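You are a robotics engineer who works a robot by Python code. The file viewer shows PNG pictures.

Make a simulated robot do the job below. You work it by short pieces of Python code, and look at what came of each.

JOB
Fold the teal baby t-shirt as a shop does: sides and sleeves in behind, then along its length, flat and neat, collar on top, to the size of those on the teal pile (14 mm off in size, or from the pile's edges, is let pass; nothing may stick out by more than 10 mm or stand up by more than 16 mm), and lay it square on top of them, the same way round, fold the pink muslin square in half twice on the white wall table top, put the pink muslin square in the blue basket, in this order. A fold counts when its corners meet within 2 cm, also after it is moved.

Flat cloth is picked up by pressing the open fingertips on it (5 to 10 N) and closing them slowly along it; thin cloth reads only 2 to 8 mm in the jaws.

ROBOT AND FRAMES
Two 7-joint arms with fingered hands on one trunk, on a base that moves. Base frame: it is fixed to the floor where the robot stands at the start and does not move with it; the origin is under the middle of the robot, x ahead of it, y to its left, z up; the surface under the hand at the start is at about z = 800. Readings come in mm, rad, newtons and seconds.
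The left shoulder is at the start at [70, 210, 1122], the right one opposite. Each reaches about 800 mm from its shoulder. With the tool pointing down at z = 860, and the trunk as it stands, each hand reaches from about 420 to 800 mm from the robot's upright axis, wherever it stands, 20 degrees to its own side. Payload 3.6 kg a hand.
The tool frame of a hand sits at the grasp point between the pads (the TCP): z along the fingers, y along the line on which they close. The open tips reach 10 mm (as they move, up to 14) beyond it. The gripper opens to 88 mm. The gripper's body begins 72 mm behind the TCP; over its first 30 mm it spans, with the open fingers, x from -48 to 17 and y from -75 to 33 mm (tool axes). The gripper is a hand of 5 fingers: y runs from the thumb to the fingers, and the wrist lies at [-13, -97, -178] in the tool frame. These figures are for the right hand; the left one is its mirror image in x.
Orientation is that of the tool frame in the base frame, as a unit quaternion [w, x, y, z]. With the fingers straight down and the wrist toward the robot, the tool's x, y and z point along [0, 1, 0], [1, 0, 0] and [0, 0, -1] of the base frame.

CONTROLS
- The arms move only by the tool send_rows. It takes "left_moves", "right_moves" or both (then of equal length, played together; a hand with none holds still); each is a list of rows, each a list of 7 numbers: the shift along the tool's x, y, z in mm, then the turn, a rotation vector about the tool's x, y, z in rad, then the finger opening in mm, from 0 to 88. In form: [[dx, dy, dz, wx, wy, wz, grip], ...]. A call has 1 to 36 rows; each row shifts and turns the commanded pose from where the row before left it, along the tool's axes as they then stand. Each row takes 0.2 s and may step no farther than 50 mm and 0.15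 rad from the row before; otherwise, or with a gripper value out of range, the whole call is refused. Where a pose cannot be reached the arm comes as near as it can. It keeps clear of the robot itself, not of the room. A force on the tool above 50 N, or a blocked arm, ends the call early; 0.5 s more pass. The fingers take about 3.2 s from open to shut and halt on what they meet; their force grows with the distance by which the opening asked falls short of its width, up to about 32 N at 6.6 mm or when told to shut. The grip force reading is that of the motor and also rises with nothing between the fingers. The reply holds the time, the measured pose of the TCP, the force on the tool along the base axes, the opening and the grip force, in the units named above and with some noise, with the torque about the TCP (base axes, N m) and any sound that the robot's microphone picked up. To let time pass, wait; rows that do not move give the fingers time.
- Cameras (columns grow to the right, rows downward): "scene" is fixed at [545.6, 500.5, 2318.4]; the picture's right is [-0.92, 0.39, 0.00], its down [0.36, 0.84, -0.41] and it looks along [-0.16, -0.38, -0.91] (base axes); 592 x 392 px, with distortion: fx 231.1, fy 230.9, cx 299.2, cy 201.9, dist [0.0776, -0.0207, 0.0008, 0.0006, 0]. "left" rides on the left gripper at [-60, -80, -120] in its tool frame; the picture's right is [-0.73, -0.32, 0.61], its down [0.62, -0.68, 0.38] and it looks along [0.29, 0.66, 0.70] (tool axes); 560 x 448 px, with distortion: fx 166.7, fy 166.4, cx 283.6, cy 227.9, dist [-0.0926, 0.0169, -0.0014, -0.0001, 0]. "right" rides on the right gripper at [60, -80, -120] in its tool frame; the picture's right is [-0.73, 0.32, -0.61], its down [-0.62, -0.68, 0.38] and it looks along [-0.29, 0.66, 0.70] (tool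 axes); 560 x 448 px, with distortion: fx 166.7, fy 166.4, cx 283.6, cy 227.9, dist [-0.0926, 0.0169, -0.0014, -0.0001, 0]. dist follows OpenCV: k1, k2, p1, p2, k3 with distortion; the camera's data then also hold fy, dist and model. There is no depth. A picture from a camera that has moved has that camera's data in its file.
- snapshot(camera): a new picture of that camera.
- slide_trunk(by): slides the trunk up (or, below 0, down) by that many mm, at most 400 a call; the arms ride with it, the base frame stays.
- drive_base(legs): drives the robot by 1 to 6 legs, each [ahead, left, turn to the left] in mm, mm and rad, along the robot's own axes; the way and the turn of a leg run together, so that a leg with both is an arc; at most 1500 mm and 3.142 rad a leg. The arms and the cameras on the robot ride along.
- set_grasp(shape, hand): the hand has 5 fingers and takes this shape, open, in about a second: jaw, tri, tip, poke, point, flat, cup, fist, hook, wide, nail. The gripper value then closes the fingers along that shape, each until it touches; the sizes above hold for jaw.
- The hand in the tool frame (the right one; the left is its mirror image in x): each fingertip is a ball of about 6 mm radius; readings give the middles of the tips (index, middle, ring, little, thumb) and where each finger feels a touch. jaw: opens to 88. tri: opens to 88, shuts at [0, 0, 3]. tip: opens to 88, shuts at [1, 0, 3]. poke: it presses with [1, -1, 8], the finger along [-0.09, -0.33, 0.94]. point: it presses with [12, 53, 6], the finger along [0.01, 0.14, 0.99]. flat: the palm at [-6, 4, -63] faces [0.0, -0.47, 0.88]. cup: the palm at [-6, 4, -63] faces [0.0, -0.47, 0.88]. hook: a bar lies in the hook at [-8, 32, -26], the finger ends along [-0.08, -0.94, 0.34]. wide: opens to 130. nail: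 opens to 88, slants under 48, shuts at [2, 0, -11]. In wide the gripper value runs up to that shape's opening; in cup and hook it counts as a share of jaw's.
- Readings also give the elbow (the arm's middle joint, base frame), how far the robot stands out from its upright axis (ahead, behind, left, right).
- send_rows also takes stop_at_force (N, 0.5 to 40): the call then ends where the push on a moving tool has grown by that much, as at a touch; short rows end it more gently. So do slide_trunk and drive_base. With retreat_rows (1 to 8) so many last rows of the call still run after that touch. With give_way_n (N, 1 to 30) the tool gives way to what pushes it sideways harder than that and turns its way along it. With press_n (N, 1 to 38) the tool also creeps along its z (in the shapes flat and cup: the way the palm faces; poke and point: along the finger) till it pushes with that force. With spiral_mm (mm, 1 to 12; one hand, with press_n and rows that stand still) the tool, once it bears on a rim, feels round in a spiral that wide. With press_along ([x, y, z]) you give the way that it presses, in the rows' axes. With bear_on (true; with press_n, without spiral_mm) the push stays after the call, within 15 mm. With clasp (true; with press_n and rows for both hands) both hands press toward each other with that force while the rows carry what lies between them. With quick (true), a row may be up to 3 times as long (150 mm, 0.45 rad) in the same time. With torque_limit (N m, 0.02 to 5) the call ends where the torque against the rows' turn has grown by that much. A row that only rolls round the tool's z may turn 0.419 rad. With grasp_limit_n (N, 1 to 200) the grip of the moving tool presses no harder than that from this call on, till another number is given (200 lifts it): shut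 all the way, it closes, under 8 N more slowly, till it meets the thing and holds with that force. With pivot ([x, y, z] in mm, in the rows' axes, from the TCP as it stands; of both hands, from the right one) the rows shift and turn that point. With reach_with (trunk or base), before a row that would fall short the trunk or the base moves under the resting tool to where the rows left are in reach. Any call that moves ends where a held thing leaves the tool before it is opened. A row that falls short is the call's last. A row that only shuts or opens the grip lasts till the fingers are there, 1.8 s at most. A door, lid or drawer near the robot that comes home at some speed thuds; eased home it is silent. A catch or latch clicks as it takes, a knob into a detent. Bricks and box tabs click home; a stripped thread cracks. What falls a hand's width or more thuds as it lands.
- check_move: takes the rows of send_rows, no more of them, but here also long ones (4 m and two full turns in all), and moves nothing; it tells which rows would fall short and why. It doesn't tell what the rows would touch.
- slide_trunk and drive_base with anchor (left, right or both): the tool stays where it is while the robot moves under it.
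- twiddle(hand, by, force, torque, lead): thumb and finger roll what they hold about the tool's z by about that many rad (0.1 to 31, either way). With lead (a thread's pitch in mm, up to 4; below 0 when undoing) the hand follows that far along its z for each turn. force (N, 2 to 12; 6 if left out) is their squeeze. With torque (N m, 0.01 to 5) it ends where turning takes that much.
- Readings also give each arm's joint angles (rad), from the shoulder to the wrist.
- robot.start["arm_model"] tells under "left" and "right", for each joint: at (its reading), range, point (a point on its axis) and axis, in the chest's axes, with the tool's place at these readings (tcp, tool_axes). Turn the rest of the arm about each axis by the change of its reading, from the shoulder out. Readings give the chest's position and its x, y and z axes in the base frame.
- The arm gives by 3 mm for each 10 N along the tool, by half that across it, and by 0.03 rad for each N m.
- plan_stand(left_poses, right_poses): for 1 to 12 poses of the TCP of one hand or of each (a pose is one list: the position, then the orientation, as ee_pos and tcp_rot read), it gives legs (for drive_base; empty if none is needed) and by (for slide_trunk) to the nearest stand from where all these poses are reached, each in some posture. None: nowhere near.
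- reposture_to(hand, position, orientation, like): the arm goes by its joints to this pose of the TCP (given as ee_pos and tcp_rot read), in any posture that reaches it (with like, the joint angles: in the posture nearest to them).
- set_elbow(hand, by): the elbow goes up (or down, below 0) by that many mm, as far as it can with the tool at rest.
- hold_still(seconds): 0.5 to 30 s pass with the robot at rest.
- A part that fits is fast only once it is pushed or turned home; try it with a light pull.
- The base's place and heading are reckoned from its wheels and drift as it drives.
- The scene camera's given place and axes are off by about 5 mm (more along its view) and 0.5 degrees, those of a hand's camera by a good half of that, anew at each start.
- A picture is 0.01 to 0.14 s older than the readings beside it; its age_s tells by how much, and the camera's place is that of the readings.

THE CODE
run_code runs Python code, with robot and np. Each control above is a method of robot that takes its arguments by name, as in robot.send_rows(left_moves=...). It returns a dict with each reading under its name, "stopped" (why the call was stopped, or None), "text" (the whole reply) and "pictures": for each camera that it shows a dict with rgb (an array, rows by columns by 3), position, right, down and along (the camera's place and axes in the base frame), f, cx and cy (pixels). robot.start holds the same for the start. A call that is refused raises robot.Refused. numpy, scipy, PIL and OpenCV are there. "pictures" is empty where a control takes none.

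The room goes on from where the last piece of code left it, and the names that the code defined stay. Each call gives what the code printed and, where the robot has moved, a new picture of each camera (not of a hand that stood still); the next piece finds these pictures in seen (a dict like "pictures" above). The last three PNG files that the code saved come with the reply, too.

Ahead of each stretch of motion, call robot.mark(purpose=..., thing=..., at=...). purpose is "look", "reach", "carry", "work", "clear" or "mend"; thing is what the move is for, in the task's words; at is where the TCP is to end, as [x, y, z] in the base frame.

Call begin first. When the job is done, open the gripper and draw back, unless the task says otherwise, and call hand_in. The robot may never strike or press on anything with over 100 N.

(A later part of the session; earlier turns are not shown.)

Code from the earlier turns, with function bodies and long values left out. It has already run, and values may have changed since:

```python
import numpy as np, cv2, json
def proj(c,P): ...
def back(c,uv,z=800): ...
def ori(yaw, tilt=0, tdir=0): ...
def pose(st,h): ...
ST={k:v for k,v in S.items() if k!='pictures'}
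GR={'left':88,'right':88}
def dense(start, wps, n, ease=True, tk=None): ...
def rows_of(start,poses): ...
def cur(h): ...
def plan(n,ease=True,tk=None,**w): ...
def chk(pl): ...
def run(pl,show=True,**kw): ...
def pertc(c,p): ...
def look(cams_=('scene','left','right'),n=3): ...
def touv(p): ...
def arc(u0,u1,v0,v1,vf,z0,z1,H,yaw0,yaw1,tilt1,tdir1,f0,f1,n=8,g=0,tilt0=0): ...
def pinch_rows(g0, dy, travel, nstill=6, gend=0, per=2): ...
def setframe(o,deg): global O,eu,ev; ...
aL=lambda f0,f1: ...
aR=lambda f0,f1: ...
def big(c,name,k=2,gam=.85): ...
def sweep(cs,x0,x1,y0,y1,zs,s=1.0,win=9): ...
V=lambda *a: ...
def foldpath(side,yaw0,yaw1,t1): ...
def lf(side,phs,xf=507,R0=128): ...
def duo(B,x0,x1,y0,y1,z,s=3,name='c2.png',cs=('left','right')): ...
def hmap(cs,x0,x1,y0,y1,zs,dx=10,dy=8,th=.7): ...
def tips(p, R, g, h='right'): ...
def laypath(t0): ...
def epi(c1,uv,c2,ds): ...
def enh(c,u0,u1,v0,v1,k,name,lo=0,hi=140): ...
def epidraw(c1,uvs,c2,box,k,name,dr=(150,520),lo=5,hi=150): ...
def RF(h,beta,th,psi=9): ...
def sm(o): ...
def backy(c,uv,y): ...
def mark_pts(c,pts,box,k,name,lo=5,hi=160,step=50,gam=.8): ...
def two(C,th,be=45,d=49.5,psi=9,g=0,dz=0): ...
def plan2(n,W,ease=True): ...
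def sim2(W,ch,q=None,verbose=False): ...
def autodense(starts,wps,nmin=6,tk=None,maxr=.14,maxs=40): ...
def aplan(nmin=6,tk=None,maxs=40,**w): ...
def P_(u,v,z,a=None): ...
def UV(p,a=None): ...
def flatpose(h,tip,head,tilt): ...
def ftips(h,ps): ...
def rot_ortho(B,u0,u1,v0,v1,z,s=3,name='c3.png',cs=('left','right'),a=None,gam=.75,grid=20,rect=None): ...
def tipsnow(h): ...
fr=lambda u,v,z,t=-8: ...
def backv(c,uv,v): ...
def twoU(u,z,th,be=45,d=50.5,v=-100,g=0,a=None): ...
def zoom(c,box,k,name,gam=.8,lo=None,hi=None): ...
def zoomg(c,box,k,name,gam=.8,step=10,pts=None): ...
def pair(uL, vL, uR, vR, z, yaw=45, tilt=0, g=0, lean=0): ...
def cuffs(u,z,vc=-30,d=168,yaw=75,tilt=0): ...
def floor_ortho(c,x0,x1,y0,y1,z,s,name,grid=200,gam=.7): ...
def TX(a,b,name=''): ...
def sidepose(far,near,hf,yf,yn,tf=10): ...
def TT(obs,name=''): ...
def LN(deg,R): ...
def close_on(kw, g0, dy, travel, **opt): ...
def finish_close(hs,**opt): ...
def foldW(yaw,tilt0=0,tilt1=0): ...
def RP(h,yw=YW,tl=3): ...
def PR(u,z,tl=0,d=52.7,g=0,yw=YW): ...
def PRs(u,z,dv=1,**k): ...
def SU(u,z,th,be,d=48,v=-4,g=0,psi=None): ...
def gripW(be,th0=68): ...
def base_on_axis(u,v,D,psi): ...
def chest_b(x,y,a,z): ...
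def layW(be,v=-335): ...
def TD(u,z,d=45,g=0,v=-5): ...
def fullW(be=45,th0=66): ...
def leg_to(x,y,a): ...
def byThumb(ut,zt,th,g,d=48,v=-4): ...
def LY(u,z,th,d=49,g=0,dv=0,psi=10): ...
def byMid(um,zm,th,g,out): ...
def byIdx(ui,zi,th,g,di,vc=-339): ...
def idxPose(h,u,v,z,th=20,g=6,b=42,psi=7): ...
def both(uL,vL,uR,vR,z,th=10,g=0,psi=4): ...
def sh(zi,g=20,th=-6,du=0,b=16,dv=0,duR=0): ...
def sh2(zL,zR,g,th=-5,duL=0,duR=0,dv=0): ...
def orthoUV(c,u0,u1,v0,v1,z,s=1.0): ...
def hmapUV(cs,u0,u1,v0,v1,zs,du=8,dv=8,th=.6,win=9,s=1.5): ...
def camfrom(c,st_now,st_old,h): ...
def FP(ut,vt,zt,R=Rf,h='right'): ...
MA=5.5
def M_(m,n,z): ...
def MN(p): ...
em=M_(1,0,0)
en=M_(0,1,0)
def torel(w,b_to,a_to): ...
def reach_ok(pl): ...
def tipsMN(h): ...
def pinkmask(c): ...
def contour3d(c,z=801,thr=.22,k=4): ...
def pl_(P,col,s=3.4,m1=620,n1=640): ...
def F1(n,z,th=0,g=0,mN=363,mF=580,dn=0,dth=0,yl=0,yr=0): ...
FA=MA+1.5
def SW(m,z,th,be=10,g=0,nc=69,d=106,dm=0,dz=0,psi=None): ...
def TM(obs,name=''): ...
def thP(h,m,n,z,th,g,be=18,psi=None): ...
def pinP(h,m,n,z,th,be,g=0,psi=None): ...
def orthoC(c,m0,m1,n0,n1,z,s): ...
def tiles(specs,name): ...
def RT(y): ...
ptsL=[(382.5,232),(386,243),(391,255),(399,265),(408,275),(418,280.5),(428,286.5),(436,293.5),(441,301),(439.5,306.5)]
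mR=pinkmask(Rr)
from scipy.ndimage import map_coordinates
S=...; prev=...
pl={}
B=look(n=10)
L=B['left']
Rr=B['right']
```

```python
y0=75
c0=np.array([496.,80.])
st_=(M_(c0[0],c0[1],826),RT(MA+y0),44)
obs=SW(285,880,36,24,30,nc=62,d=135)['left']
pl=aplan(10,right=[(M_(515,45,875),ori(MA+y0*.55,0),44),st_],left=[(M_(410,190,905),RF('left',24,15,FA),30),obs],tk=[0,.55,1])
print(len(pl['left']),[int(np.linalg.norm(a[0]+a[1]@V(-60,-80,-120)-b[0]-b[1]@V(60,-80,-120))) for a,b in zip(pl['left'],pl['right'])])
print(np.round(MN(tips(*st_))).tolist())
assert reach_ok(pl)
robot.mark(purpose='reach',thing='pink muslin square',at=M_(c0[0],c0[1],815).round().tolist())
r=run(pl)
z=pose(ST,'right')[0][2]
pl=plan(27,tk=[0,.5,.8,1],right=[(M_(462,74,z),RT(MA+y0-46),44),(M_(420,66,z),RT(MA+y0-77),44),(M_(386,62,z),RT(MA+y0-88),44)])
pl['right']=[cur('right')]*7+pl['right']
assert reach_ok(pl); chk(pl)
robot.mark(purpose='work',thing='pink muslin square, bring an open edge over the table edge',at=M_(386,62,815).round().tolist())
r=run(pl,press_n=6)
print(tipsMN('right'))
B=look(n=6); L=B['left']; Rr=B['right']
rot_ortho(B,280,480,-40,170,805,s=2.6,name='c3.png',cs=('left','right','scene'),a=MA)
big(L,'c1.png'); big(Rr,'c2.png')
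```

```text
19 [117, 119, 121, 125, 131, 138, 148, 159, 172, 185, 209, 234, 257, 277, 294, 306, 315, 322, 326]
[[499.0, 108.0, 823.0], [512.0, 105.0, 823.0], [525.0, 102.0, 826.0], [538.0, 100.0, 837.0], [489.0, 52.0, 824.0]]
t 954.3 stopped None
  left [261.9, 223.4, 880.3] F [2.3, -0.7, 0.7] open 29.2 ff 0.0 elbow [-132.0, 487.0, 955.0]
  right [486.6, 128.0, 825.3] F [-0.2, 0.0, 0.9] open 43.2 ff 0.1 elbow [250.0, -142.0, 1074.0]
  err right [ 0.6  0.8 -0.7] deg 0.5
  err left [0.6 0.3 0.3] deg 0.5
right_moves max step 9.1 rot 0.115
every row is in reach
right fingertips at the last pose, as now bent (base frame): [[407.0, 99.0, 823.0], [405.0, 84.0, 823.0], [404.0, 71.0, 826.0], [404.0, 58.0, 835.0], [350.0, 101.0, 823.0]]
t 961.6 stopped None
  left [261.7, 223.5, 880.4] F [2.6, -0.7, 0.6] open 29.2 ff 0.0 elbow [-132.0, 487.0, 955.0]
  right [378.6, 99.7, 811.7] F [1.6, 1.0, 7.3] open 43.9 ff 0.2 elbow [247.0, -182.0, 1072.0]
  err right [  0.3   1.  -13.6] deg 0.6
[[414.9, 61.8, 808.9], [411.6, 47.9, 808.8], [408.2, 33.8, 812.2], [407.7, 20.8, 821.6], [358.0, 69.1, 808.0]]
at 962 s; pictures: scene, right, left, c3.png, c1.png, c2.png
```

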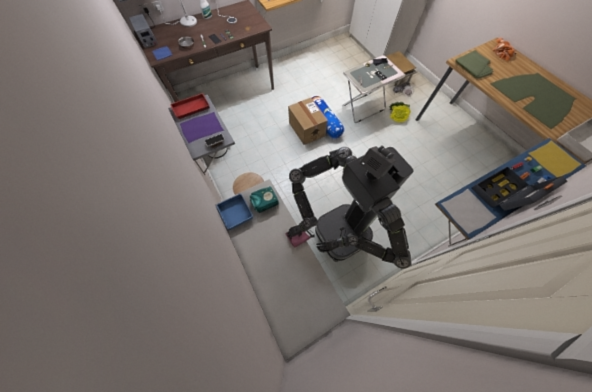

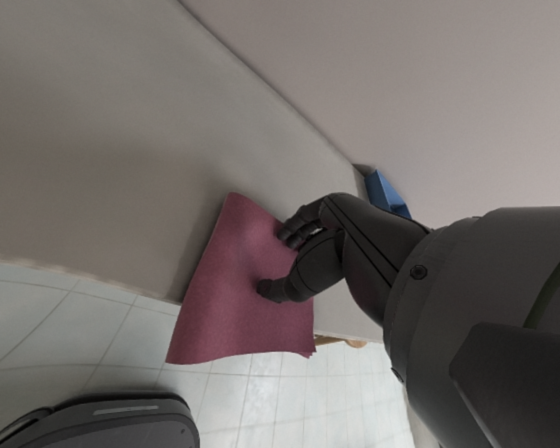

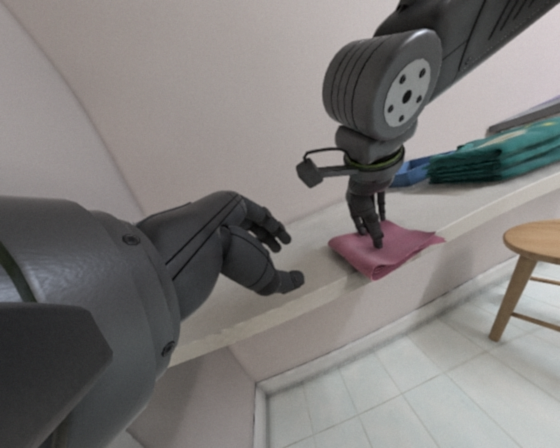

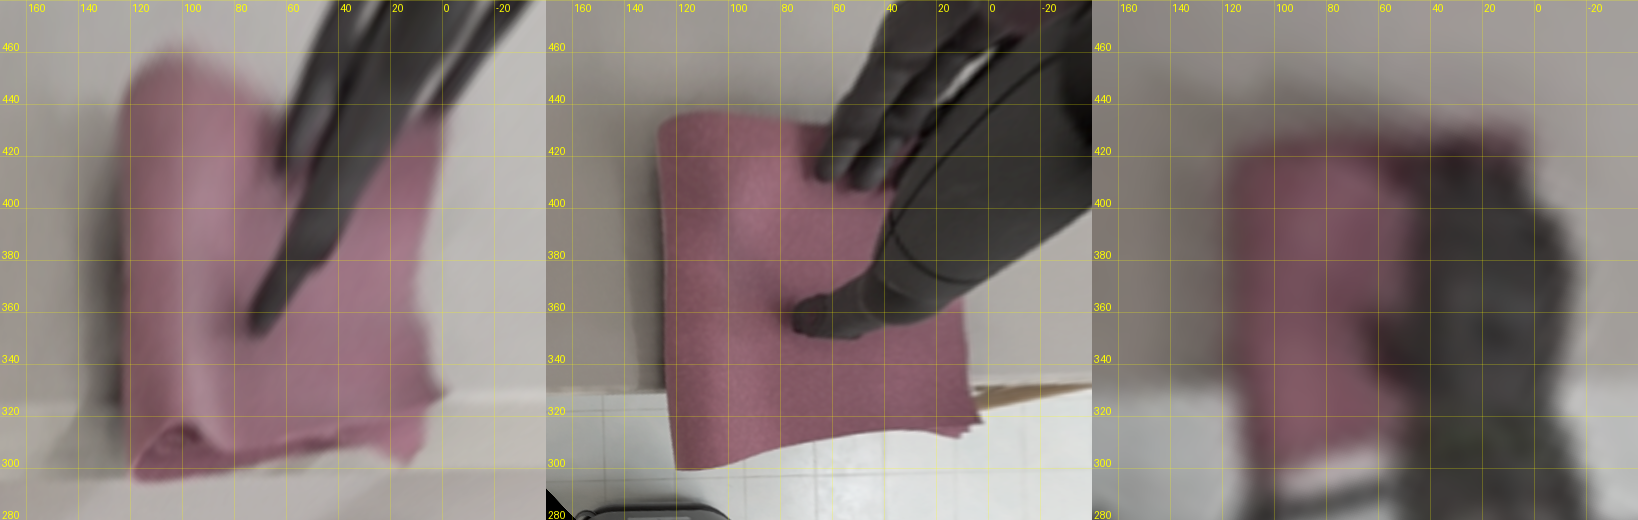

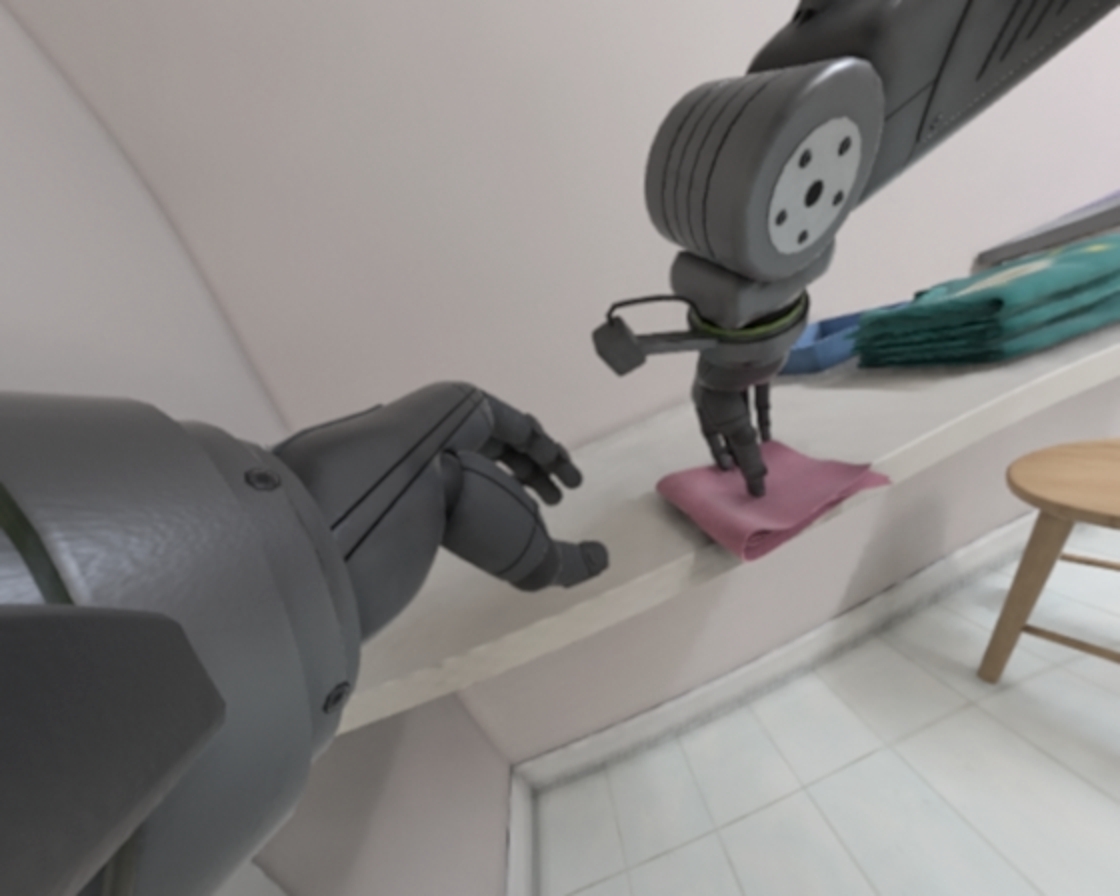

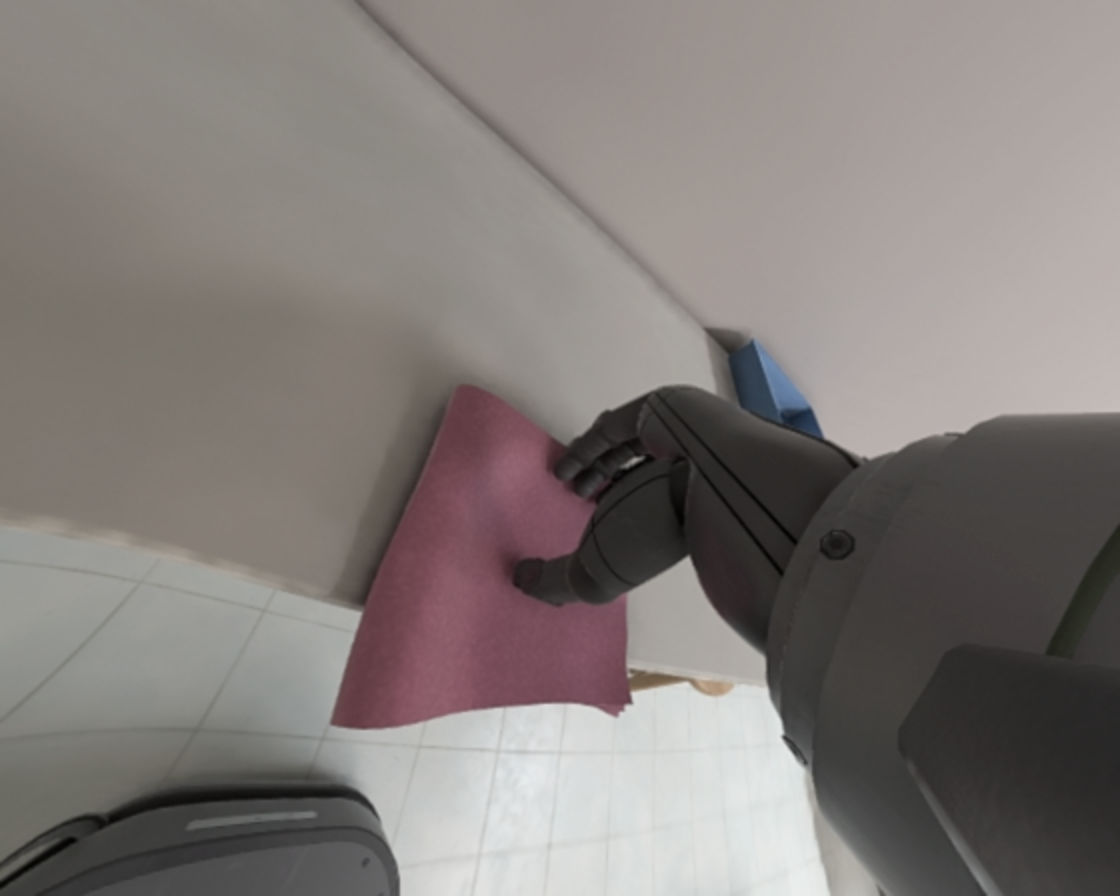

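```python
B=look()
print(MN(cur('right')[0]),cur('right')[0][2],GR, ST['right_contact_force'])
print(tipsMN('right'))
print(ST['robot x, y, heading'],ST['chest position'],ST['stands out'])
rot_ortho(B,270,480,-40,190,803,s=3,name='c3.png',a=MA)
big(B['left'],'c1.png');big(B['right'],'c2.png')
```

```text
[386.4  63.  811.7] 811.7 {'left': 30.0, 'right': 44.0} [1.6, 1.0, 7.3]
[[414.9, 61.8, 808.9], [411.6, 47.9, 808.8], [408.2, 33.8, 812.2], [407.7, 20.8, 821.6], [358.0, 69.1, 808.0]]
[-136.7, 49.5, 0.112] [-134.4, 54.7, 1170.7] [570.0, 270.0, 500.0, 340.0]
at 962 s; pictures: c3.png, c1.png, c2.png
```

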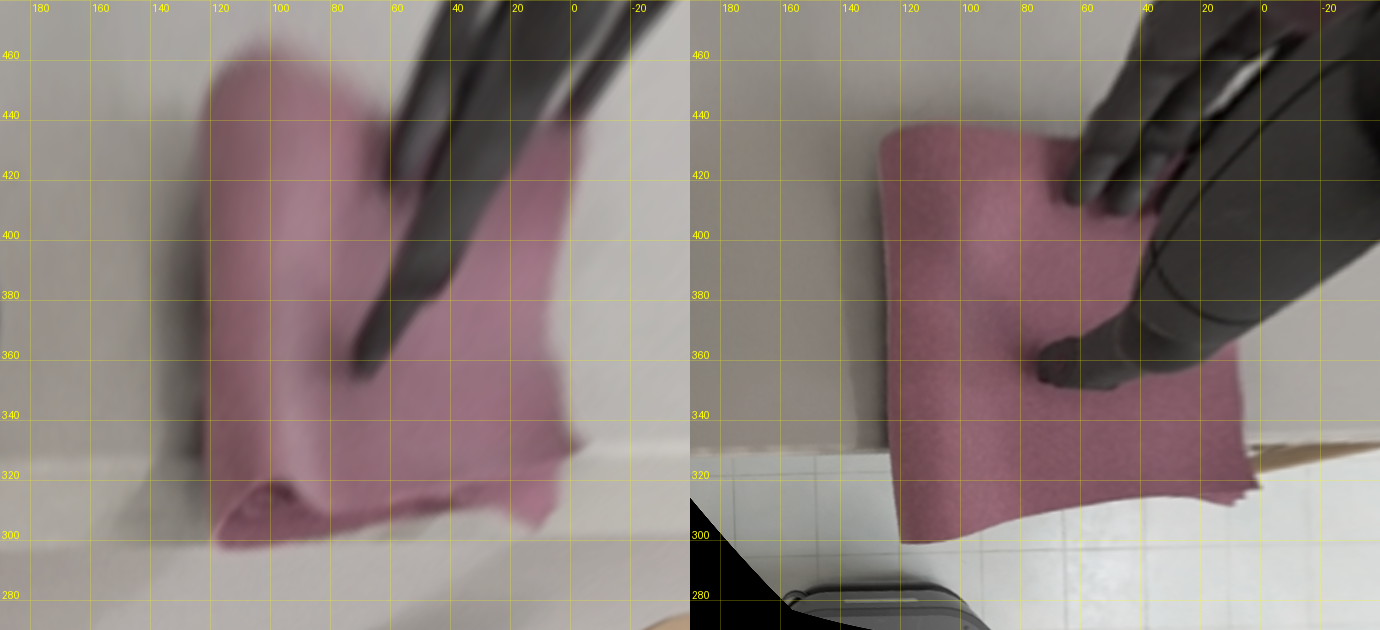

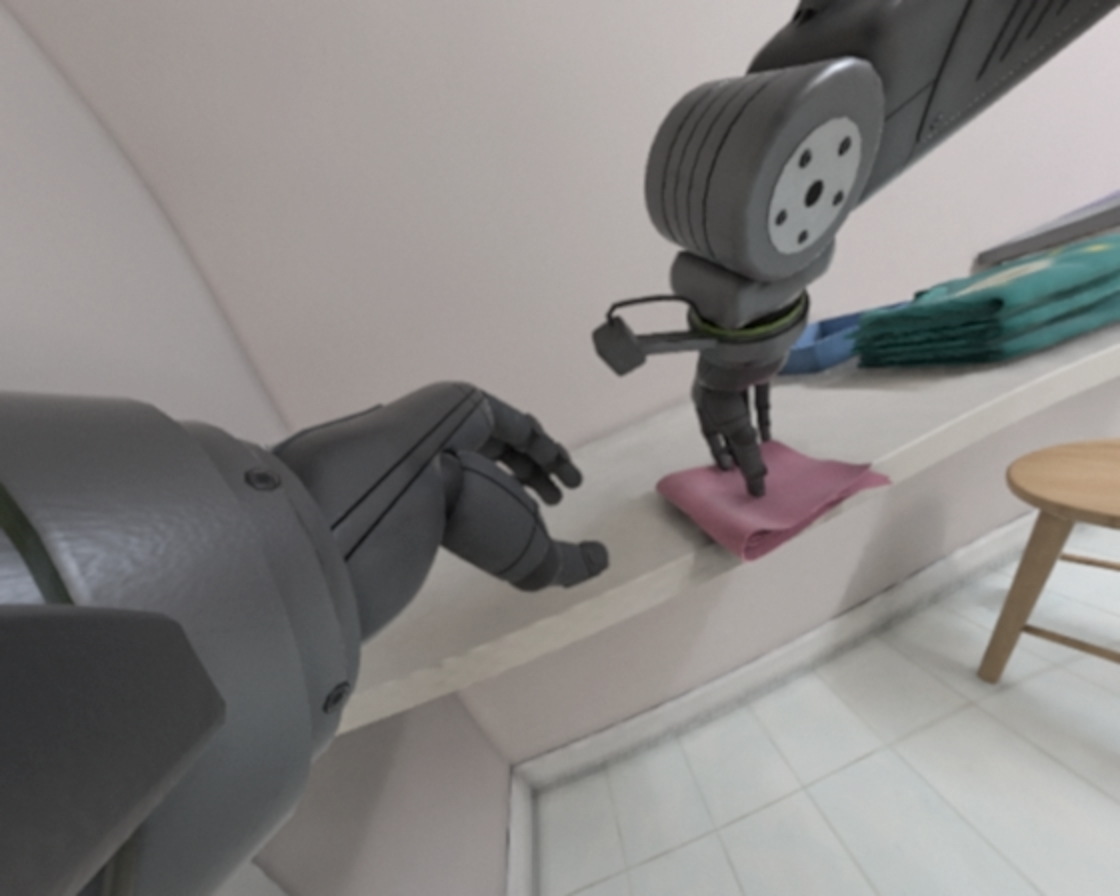

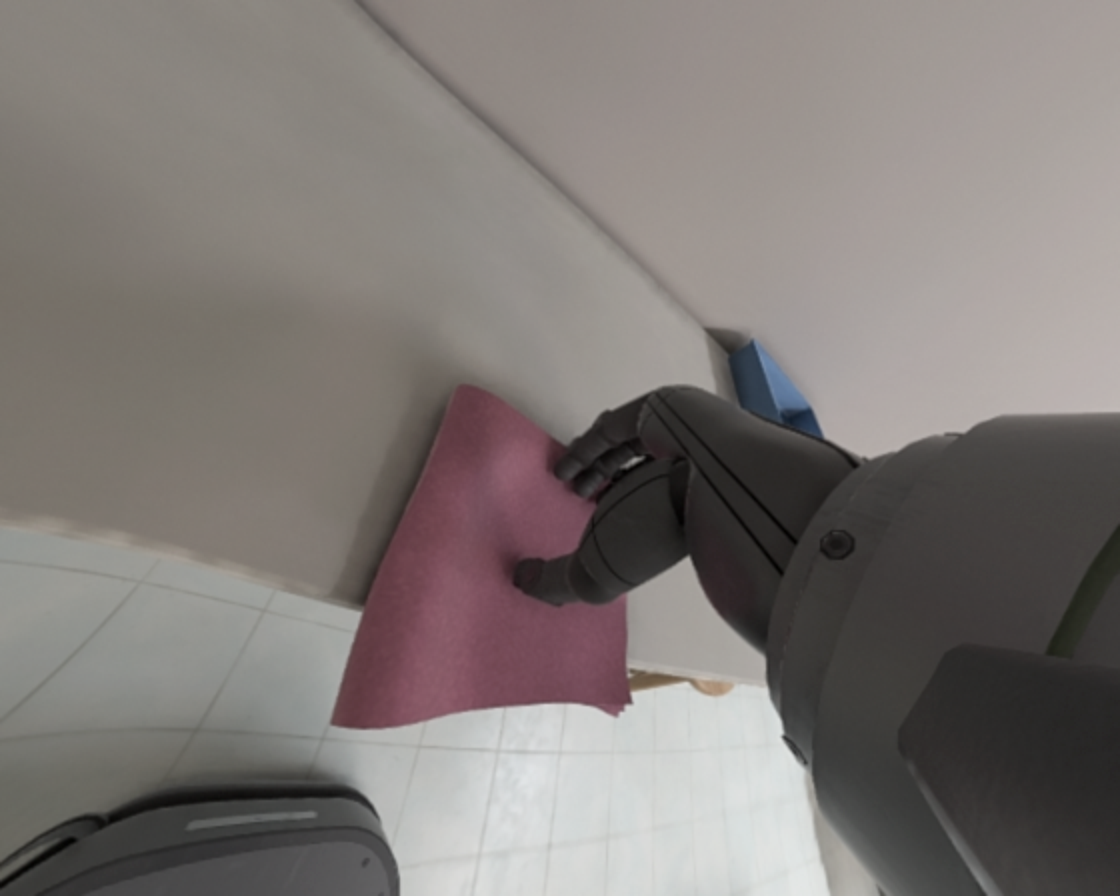

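```python
p0,R0,g0=cur('right')
nG=54; mG=326; be=18
W=[(p0+V(0,0,26),R0,44),
   (M_(350,45,866),RF('right',8,16,FA-8),40),
   (M_(283,45,858),RF('right',be,38,FA),36),
   thP('right',mG-58,nG,810,54,36,be),
   thP('right',mG-34,nG,786,62,36,be)]
pl=aplan(16,right=W)
print(len(pl['right']),reach_ok(pl))
for p,R,g in pl['right']:
    t=tips(p,R,g,'right')
    print(np.round(MN(p)),[list(np.round(MN(x)).astype(int)) for x in t[[0,2,4]]])
print(MN(cur('left')[0]))
```

```text
right hand would fall short: row 8, 9, 10, 11, 12, 13, 14, 15, 16 (row 8: joint 3, 6 at its end (1 is at the shoulder); short by 7.0 mm and 0.035 rad; another posture of the arm reaches the last pose; with reach_with the robot looks for a place from which the rows are in reach)
right fingertips at the last pose, as now bent (base frame): [[310.0, 89.0, 830.0], [316.0, 76.0, 828.0], [318.0, 62.0, 827.0], [316.0, 46.0, 832.0], [285.0, 81.0, 779.0]]
17 False
[386.  63. 819.] [[np.int64(415), np.int64(61), np.int64(816)], [np.int64(410), np.int64(35), np.int64(818)], [np.int64(358), np.int64(69), np.int64(817)]]
[386.  63. 828.] [[np.int64(415), np.int64(61), np.int64(825)], [np.int64(410), np.int64(35), np.int64(828)], [np.int64(358), np.int64(69), np.int64(826)]]
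[386.  63. 838.] [[np.int64(415), np.int64(61), np.int64(835)], [np.int64(410), np.int64(35), np.int64(838)], [np.int64(358), np.int64(69), np.int64(836)]]
[384.  61. 847.] [[np.int64(412), np.int64(60), np.int64(845)], [np.int64(408), np.int64(34), np.int64(847)], [np.int64(356), np.int64(67), np.int64(843)]]
[376.  56. 856.] [[np.int64(404), np.int64(56), np.int64(856)], [np.int64(400), np.int64(29), np.int64(857)], [np.int64(349), np.int64(61), np.int64(851)]]
[361.  48. 864.] [[np.int64(388), np.int64(50), np.int64(866)], [np.int64(386), np.int64(23), np.int64(867)], [np.int64(335), np.int64(52), np.int64(856)]]
[345.  45. 866.] [[np.int64(371), np.int64(47), np.int64(871)], [np.int64(370), np.int64(20), np.int64(870)], [np.int64(320), np.int64(47), np.int64(856)]]
[323.  44. 865.] [[np.int64(348), np.int64(48), np.int64(873)], [np.int64(348), np.int64(21), np.int64(871)], [np.int64(300), np.int64(46), np.int64(853)]]
[299.  44. 863.] [[np.int64(322), np.int64(49), np.int64(873)], [np.int64(324), np.int64(22), np.int64(870)], [np.int64(278), np.int64(45), np.int64(848)]]
[285.  45. 859.] [[np.int64(305), np.int64(51), np.int64(872)], [np.int64(310), np.int64(24), np.int64(868)], [np.int64(265), np.int64(45), np.int64(843)]]
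[282.  47. 852.] [[np.int64(301), np.int64(53), np.int64(867)], [np.int64(306), np.int64(26), np.int64(864)], [np.int64(265), np.int64(47), np.int64(834)]]
[281.  52. 839.] [[np.int64(298), np.int64(58), np.int64(856)], [np.int64(304), np.int64(31), np.int64(853)], [np.int64(267), np.int64(52), np.int64(819)]]
[282.  54. 828.] [[np.int64(297), np.int64(60), np.int64(847)], [np.int64(303), np.int64(34), np.int64(844)], [np.int64(269), np.int64(54), np.int64(807)]]
[288.  55. 821.] [[np.int64(302), np.int64(60), np.int64(840)], [np.int64(308), np.int64(34), np.int64(838)], [np.int64(276), np.int64(55), np.int64(799)]]
[294.  54. 815.] [[np.int64(308), np.int64(60), np.int64(835)], [np.int64(314), np.int64(34), np.int64(833)], [np.int64(283), np.int64(55), np.int64(793)]]
[299.  54. 812.] [[np.int64(312), np.int64(60), np.int64(832)], [np.int64(318), np.int64(33), np.int64(830)], [np.int64(288), np.int64(54), np.int64(789)]]
[302.  54. 809.] [[np.int64(315), np.int64(59), np.int64(829)], [np.int64(321), np.int64(33), np.int64(827)], [np.int64(292), np.int64(54), np.int64(786)]]
[281.9 197.4 880.4]
at 962 s; pictures: scene
```

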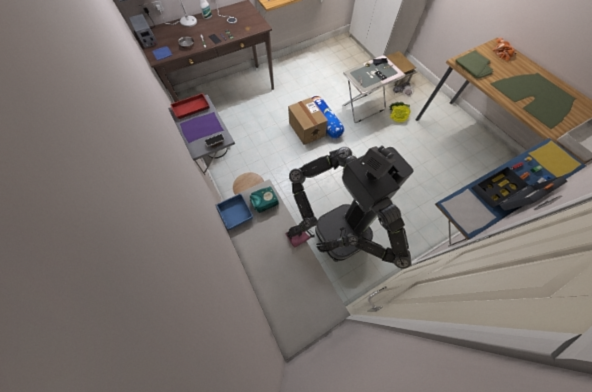

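```python
print(ST['right_joint angles'],ST['right_elbow'])
print([ (j['range']) for j in robot.start['arm_model']['right']['joints']] if 'joints' in robot.start['arm_model']['right'] else robot.start['arm_model']['right'])
def mk(be,psi,th1=62,nG=54,mG=326,vian=35):
    return [(p0+V(0,0,26),R0,44),
   (M_(355,vian,868),RF('right',be*0.6,16,psi-8),40),
   (M_(283,vian+5,860),RF('right',be,38,psi),36),
   thP('right',mG-58,nG,810,th1-8,36,be,psi),
   thP('right',mG-34,nG,786,th1,36,be,psi),
   thP('right',mG,nG,784,th1,36,be,psi)]
for be in (18,28,36):
  for psi in (7,17,27):
    pl=aplan(16,right=mk(be,psi))
    t=robot.check_move(right_moves=rows_of(cur('right'),pl['right']))['text']
    print(be,psi,'OK' if 'every row is in reach' in t else t[:190])
```

```text
[1.255, 0.316, -1.777, 1.689, 0.559, -1.433, 1.827] [247.0, -182.0, 1072.0]
{'at': [2.5494, 0.22253, -2.19475, 1.98915, 1.6811, -0.95103, 1.62804], 'range': [[-1.15192, 2.96706], [-0.40143, 2.56563], [-2.56563, 2.56563], [0.03491, 2.51327], [-2.86234, 2.86234], [-1.41372, 1.41372], [-3.00197, 3.00197]], 'point': [[68.3, -144.0, 0.0], [68.3, -211.9, -0.1], [118.3, -232.3, 74.5], [252.0, -256.9, 243.2], [302.6, -177.6, 217.1], [364.8, -16.5, 120.2], [398.0, -16.4, 76.3]], 'axis': [[0.0, -1.0, -0.0014], [0.8305, 0.0008, -0.557], [0.5432, -0.2219, 0.8097], [-0.6022, 0.5691, 0.5599], [0.3139, 0.8136, -0.4893], [0.7959, 0.0555, 0.6029], [0.6037, 0.0014, -0.7972]], 'slides': [False, False, False, False, False, False, False], 'tcp': [462.1, -3.6, -57.4], 'tool_axes': [[0.0005, 1.0, 0.0022], [1.0, -0.0005, 0.0024], [0.0024, 0.0022, -1.0]]}
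18 7 right hand would fall short: row 9, 10, 11, 12, 13, 14, 15 (row 9: joint 3, 6 at its end (1 is at the shoulder); short by 29.0 mm and 0.14 rad; another posture of the arm reaches the last po
18 17 OK
18 27 OK
28 7 OK
28 17 OK
28 27 OK
36 7 OK
36 17 OK
36 27 OK
at 962 s; pictures: scene
```

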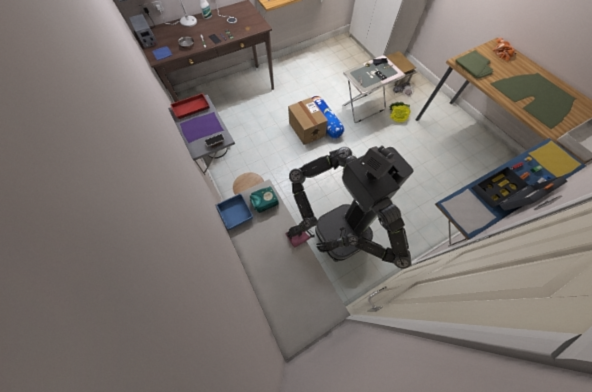

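```python
for be in (20,22,24,26):
  for th1 in (62,):
    pl=aplan(16,right=mk(be,7,th1,nG=56))
    t=robot.check_move(right_moves=rows_of(cur('right'),pl['right']))['text']
    print(be,th1,'OK' if 'every row is in reach' in t else t[:190])
for be in (18,24,28):
    p,R,g=thP('right',323.5,56,799,62,0,be,7)
    print(be,np.round([MN(x) for x in tips(p,R,g,'right')],1).tolist())
    p,R,g=thP('right',326,56,785,62,32,be,7)
    print(be,np.round([MN(x) for x in tips(p,R,g,'right')],1).tolist())
B=look(('left',))
c=B['left']; print(proj(c,M_(310,60,802)))
zoomg(c,(320,210,460,295),9,'c1.png')
```

```text
20 62 right hand would fall short: row 9, 10, 11, 12, 13, 14, 15 (row 9: joint 3, 6 at its end (1 is at the shoulder); short by 29.0 mm and 0.14 rad; another posture of the arm reaches the last po
22 62 right hand would fall short: row 9, 10, 11, 12, 13, 14, 15 (row 9: joint 3, 6 at its end (1 is at the shoulder); short by 26.0 mm and 0.14 rad; another posture of the arm reaches the last po
24 62 OK
26 62 OK
18 [[329.8, 61.0, 810.3], [333.7, 48.6, 808.4], [336.0, 34.6, 808.5], [331.0, 18.6, 812.5], [323.5, 56.0, 799.0]]
18 [[347.4, 61.4, 824.5], [351.2, 49.0, 822.7], [353.5, 35.0, 822.8], [348.5, 18.9, 826.8], [326.0, 56.0, 785.0]]
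24 [[329.4, 61.0, 810.5], [334.3, 49.2, 808.1], [338.0, 35.5, 807.5], [334.5, 18.8, 810.7], [323.5, 56.0, 799.0]]
24 [[346.9, 61.4, 824.8], [351.8, 49.5, 822.3], [355.5, 35.8, 821.7], [352.0, 19.2, 824.9], [326.0, 56.0, 785.0]]
28 [[329.1, 61.0, 810.7], [334.7, 49.5, 807.8], [339.2, 36.1, 806.8], [336.8, 19.2, 809.5], [323.5, 56.0, 799.0]]
28 [[346.6, 61.4, 824.9], [352.3, 49.9, 822.1], [356.7, 36.5, 821.0], [354.3, 19.6, 823.7], [326.0, 56.0, 785.0]]
[408.4 256.6]
at 962 s; pictures: scene, c1.png
```

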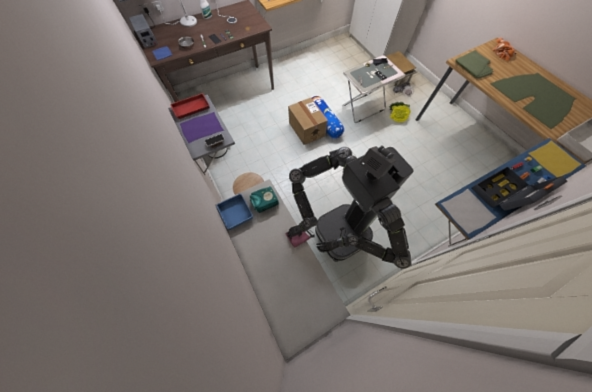

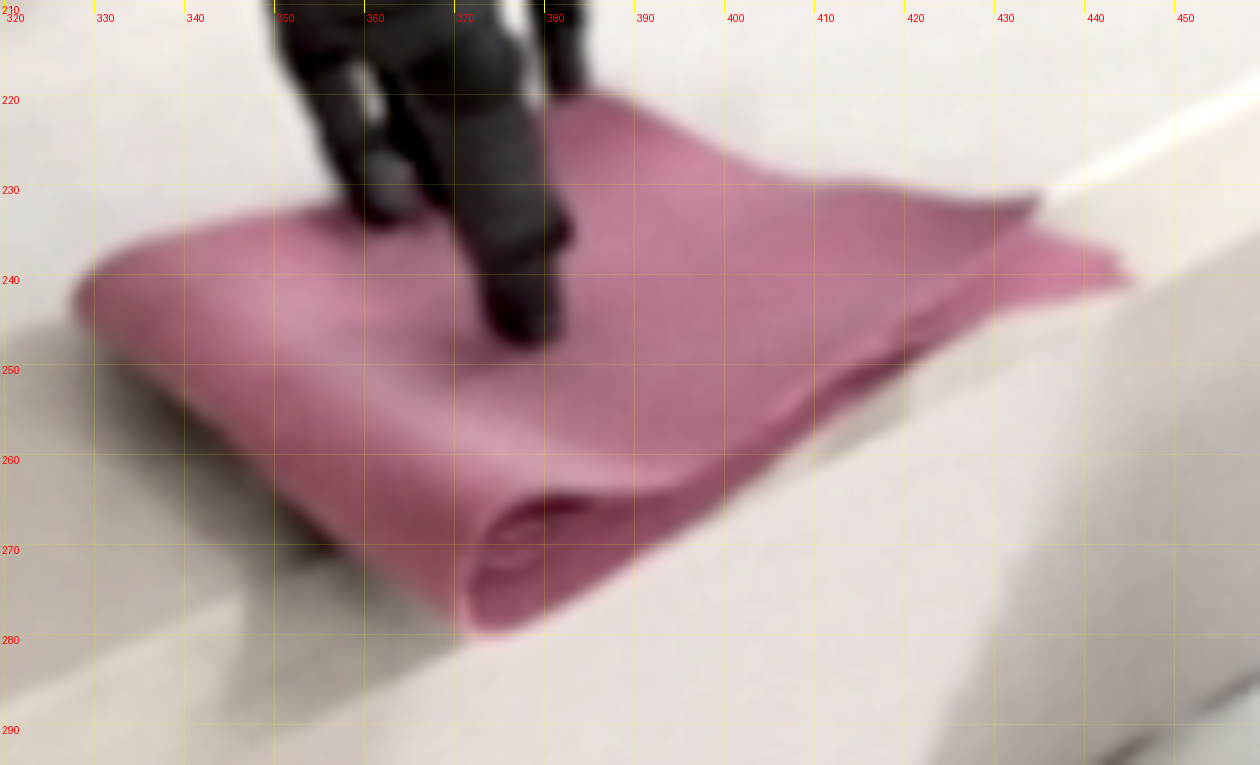

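```python
be=25;nG=56
W=mk(be,7,62,nG=nG)[:-1]
pl=aplan(16,right=W)
if reach_ok(pl):
    robot.mark(purpose='reach',thing='pink muslin square',at=[float(x) for x in thP('right',326,nG,785,62,32,be,7)[0]])
    run(pl)
    B=look()
    rot_ortho(B,270,480,-40,190,803,s=3,name='c3.png',a=MA)
    big(B['right'],'c2.png')
    zoomg(B['left'],(320,200,480,300),8,'c1.png')
    print(tipsMN('right'))
```

```text
t 966.2 stopped None
  left [261.4, 222.9, 880.1] F [2.1, -0.9, 0.5] open 29.2 ff 0.0 elbow [-132.0, 487.0, 955.0]
  right [296.1, 83.3, 806.1] F [-0.2, -0.5, 1.8] open 36.4 ff 0.0 elbow [123.0, -276.0, 945.0]
  err right [ 0.4 -1.  -2.7] deg 0.4
[[315.7, 60.9, 826.2], [319.9, 47.9, 824.5], [324.3, 35.1, 822.2], [321.2, 18.0, 826.2], [293.1, 56.3, 782.2]]
at 966 s; pictures: scene, right, c3.png, c2.png, c1.png
```

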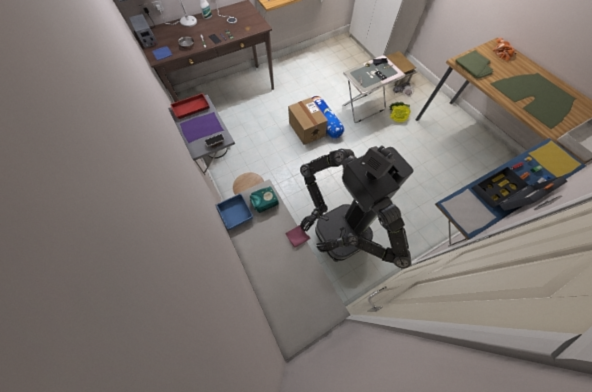

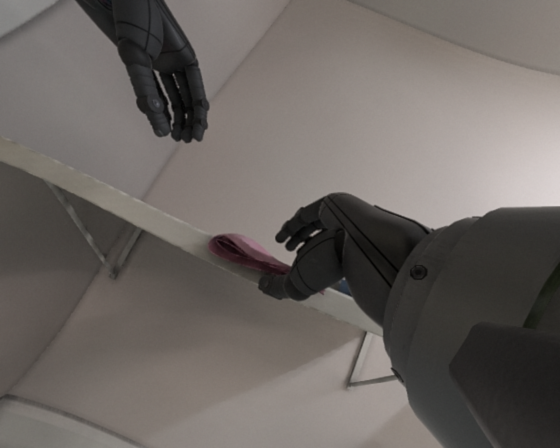

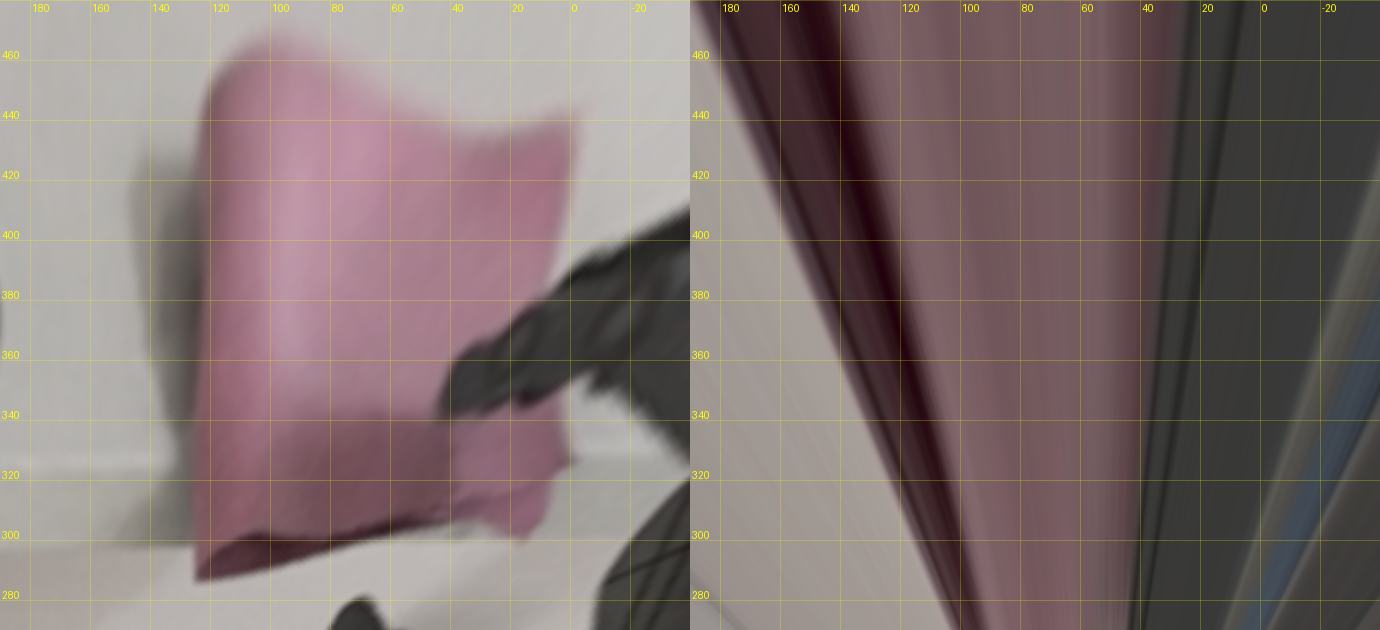

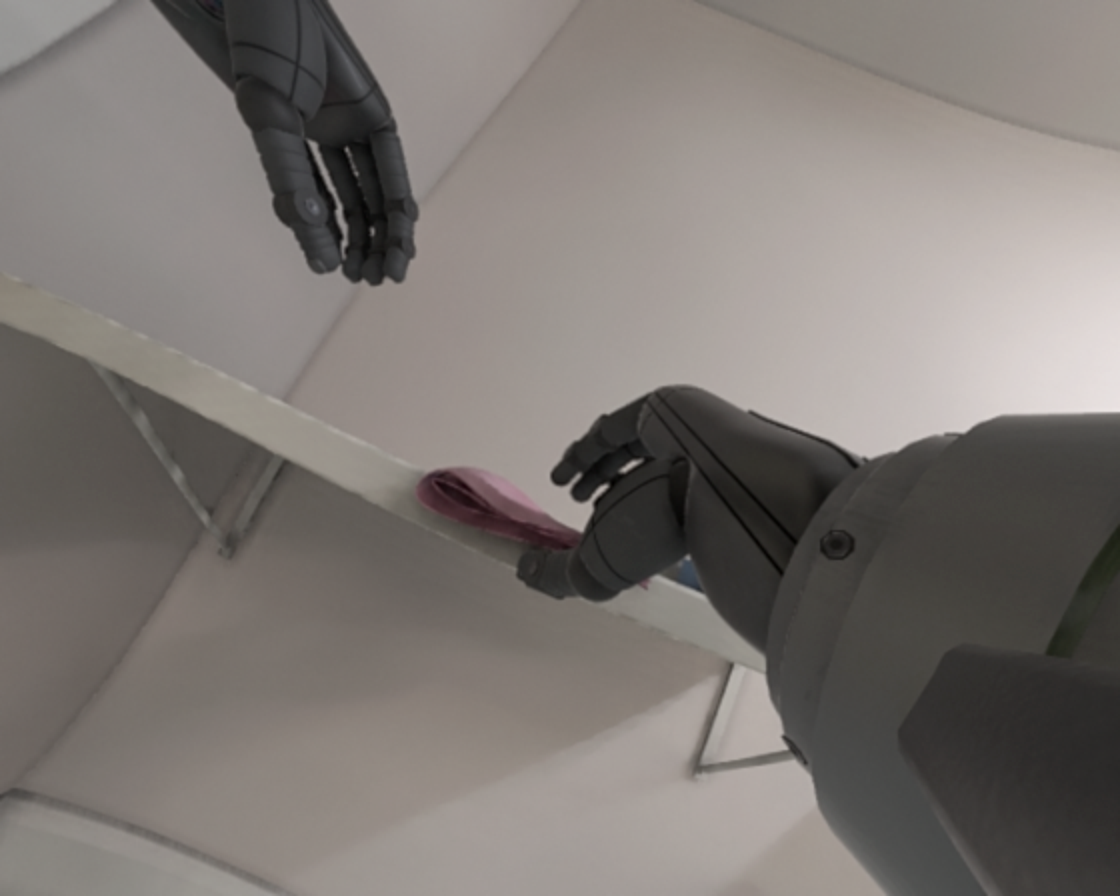

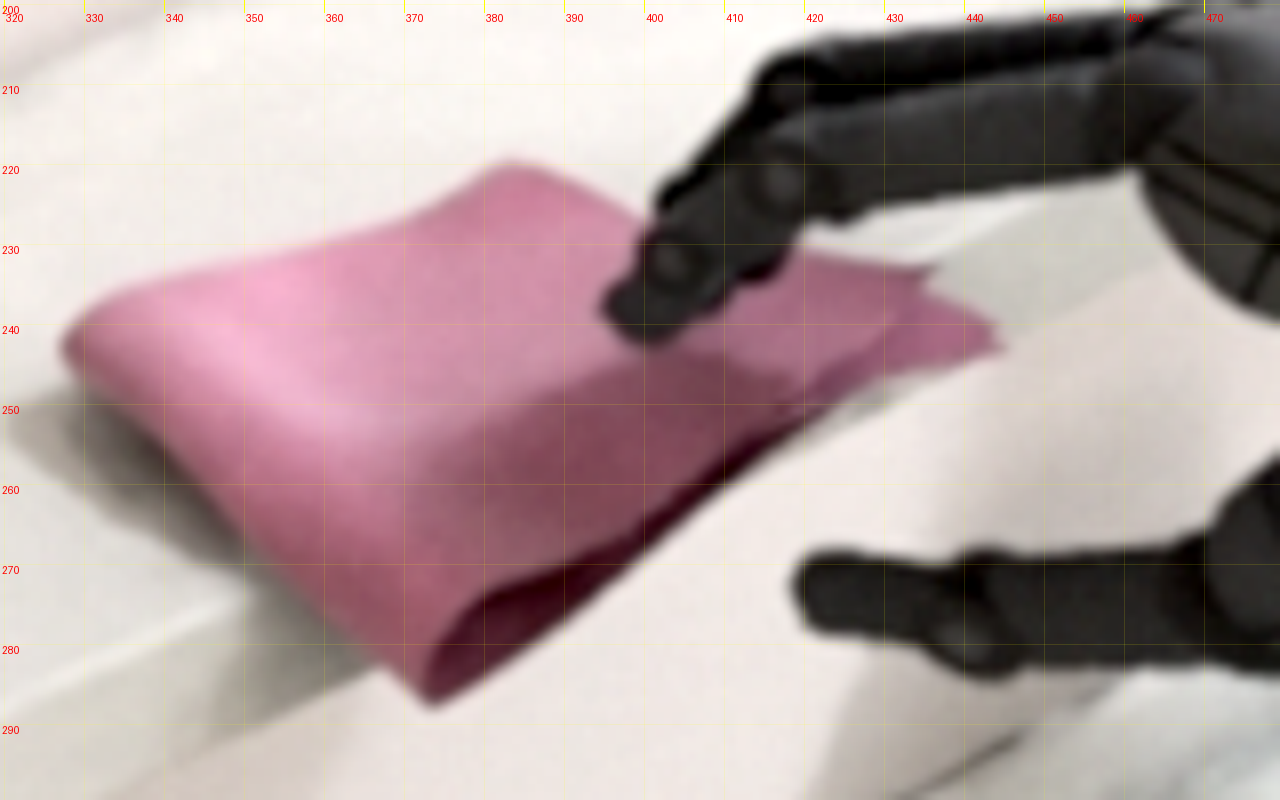

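```python
c=B['right']
pts=[proj(c,M_(311,n,z)) for n in (56,90) for z in (790,800)]
print(pts)
zoomg(c,(195,220,315,305),10,'c2.png',gam=0.6)
print(TM({'left':(373.5,288),'right':(209,246)},'nl') if False else '')
```

```text
[array([270.3, 274. ]), array([274.6, 264.3]), array([238.1, 259.4]), array([242.6, 249.9])]

at 966 s; pictures: c2.png
```

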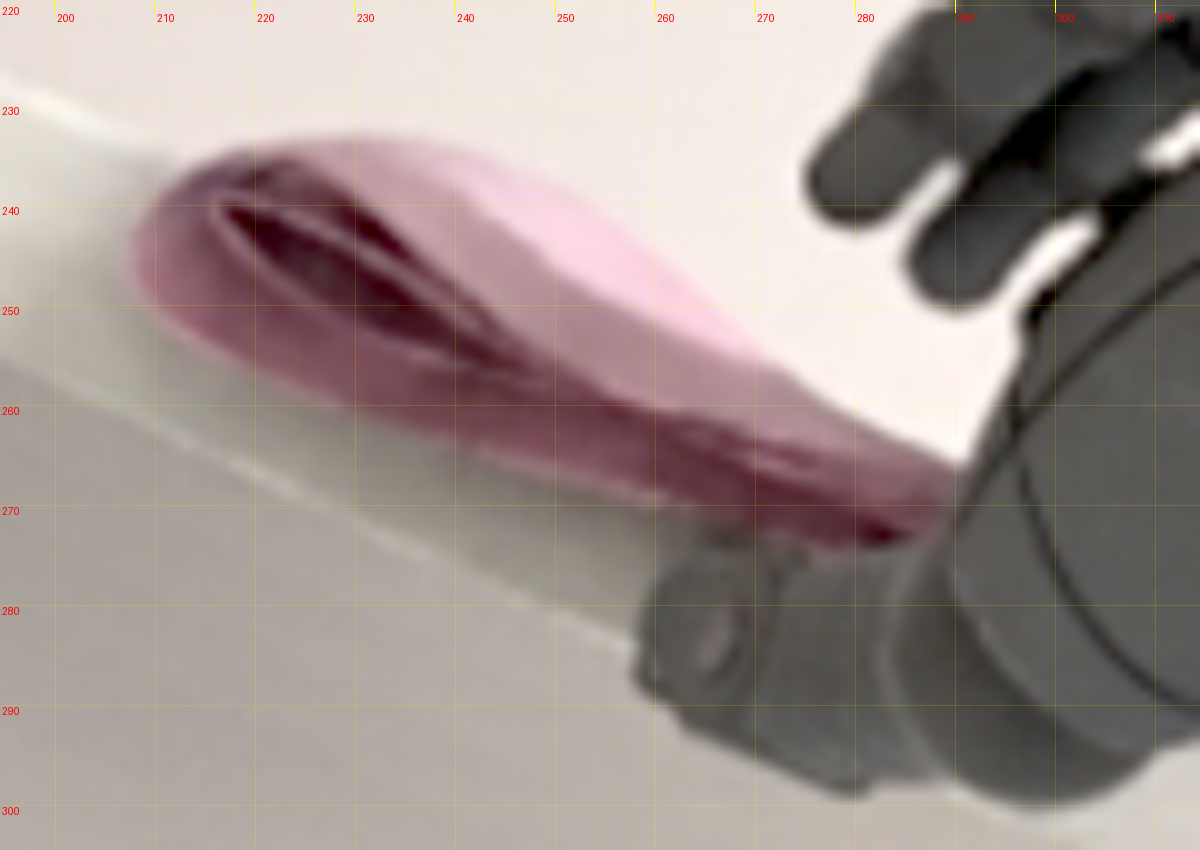

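```python
mG=326.5
pl=aplan(5,right=[thP('right',mG-14,nG,781.5,62,36,be,7),thP('right',mG,nG,783,62,35,be,7)])
for k in range(1,6):
    f=k/5
    pl['right'].append(thP('right',mG-2.5*f,nG,783+(799-783)*f,62,35-23*f,be,7))
last=pl['right'][-1]
for k in range(6): pl['right'].append((last[0],last[1],0))
if reach_ok(pl):
    run(pl,grasp_limit_n=10)
    print(tipsMN('right'),ST.get('right_touch'))
    B=look()
    zoomg(B['right'],(195,215,325,305),9,'c2.png',gam=0.6)
    zoomg(B['left'],(320,200,480,300),8,'c1.png')
```

```text
t 969.7 stopped None
  left [261.4, 222.9, 880.0] F [2.2, -0.9, 0.5] open 29.2 ff 0.0 elbow [-132.0, 486.0, 955.0]
  right [321.9, 86.3, 810.6] F [0.5, 0.0, 1.4] open 8.8 ff 9.9 elbow [118.0, -276.0, 942.0]
  err right [-0.1 -0.4 -0.6] deg 0.4
[[333.5, 61.1, 818.7], [337.5, 47.7, 815.1], [340.3, 34.4, 810.5], [338.3, 18.0, 813.5], [326.6, 56.4, 806.7]] [None, None, None, None, [-3.9, -7.7, 6.4]]
at 970 s; pictures: scene, right, c2.png, c1.png
```

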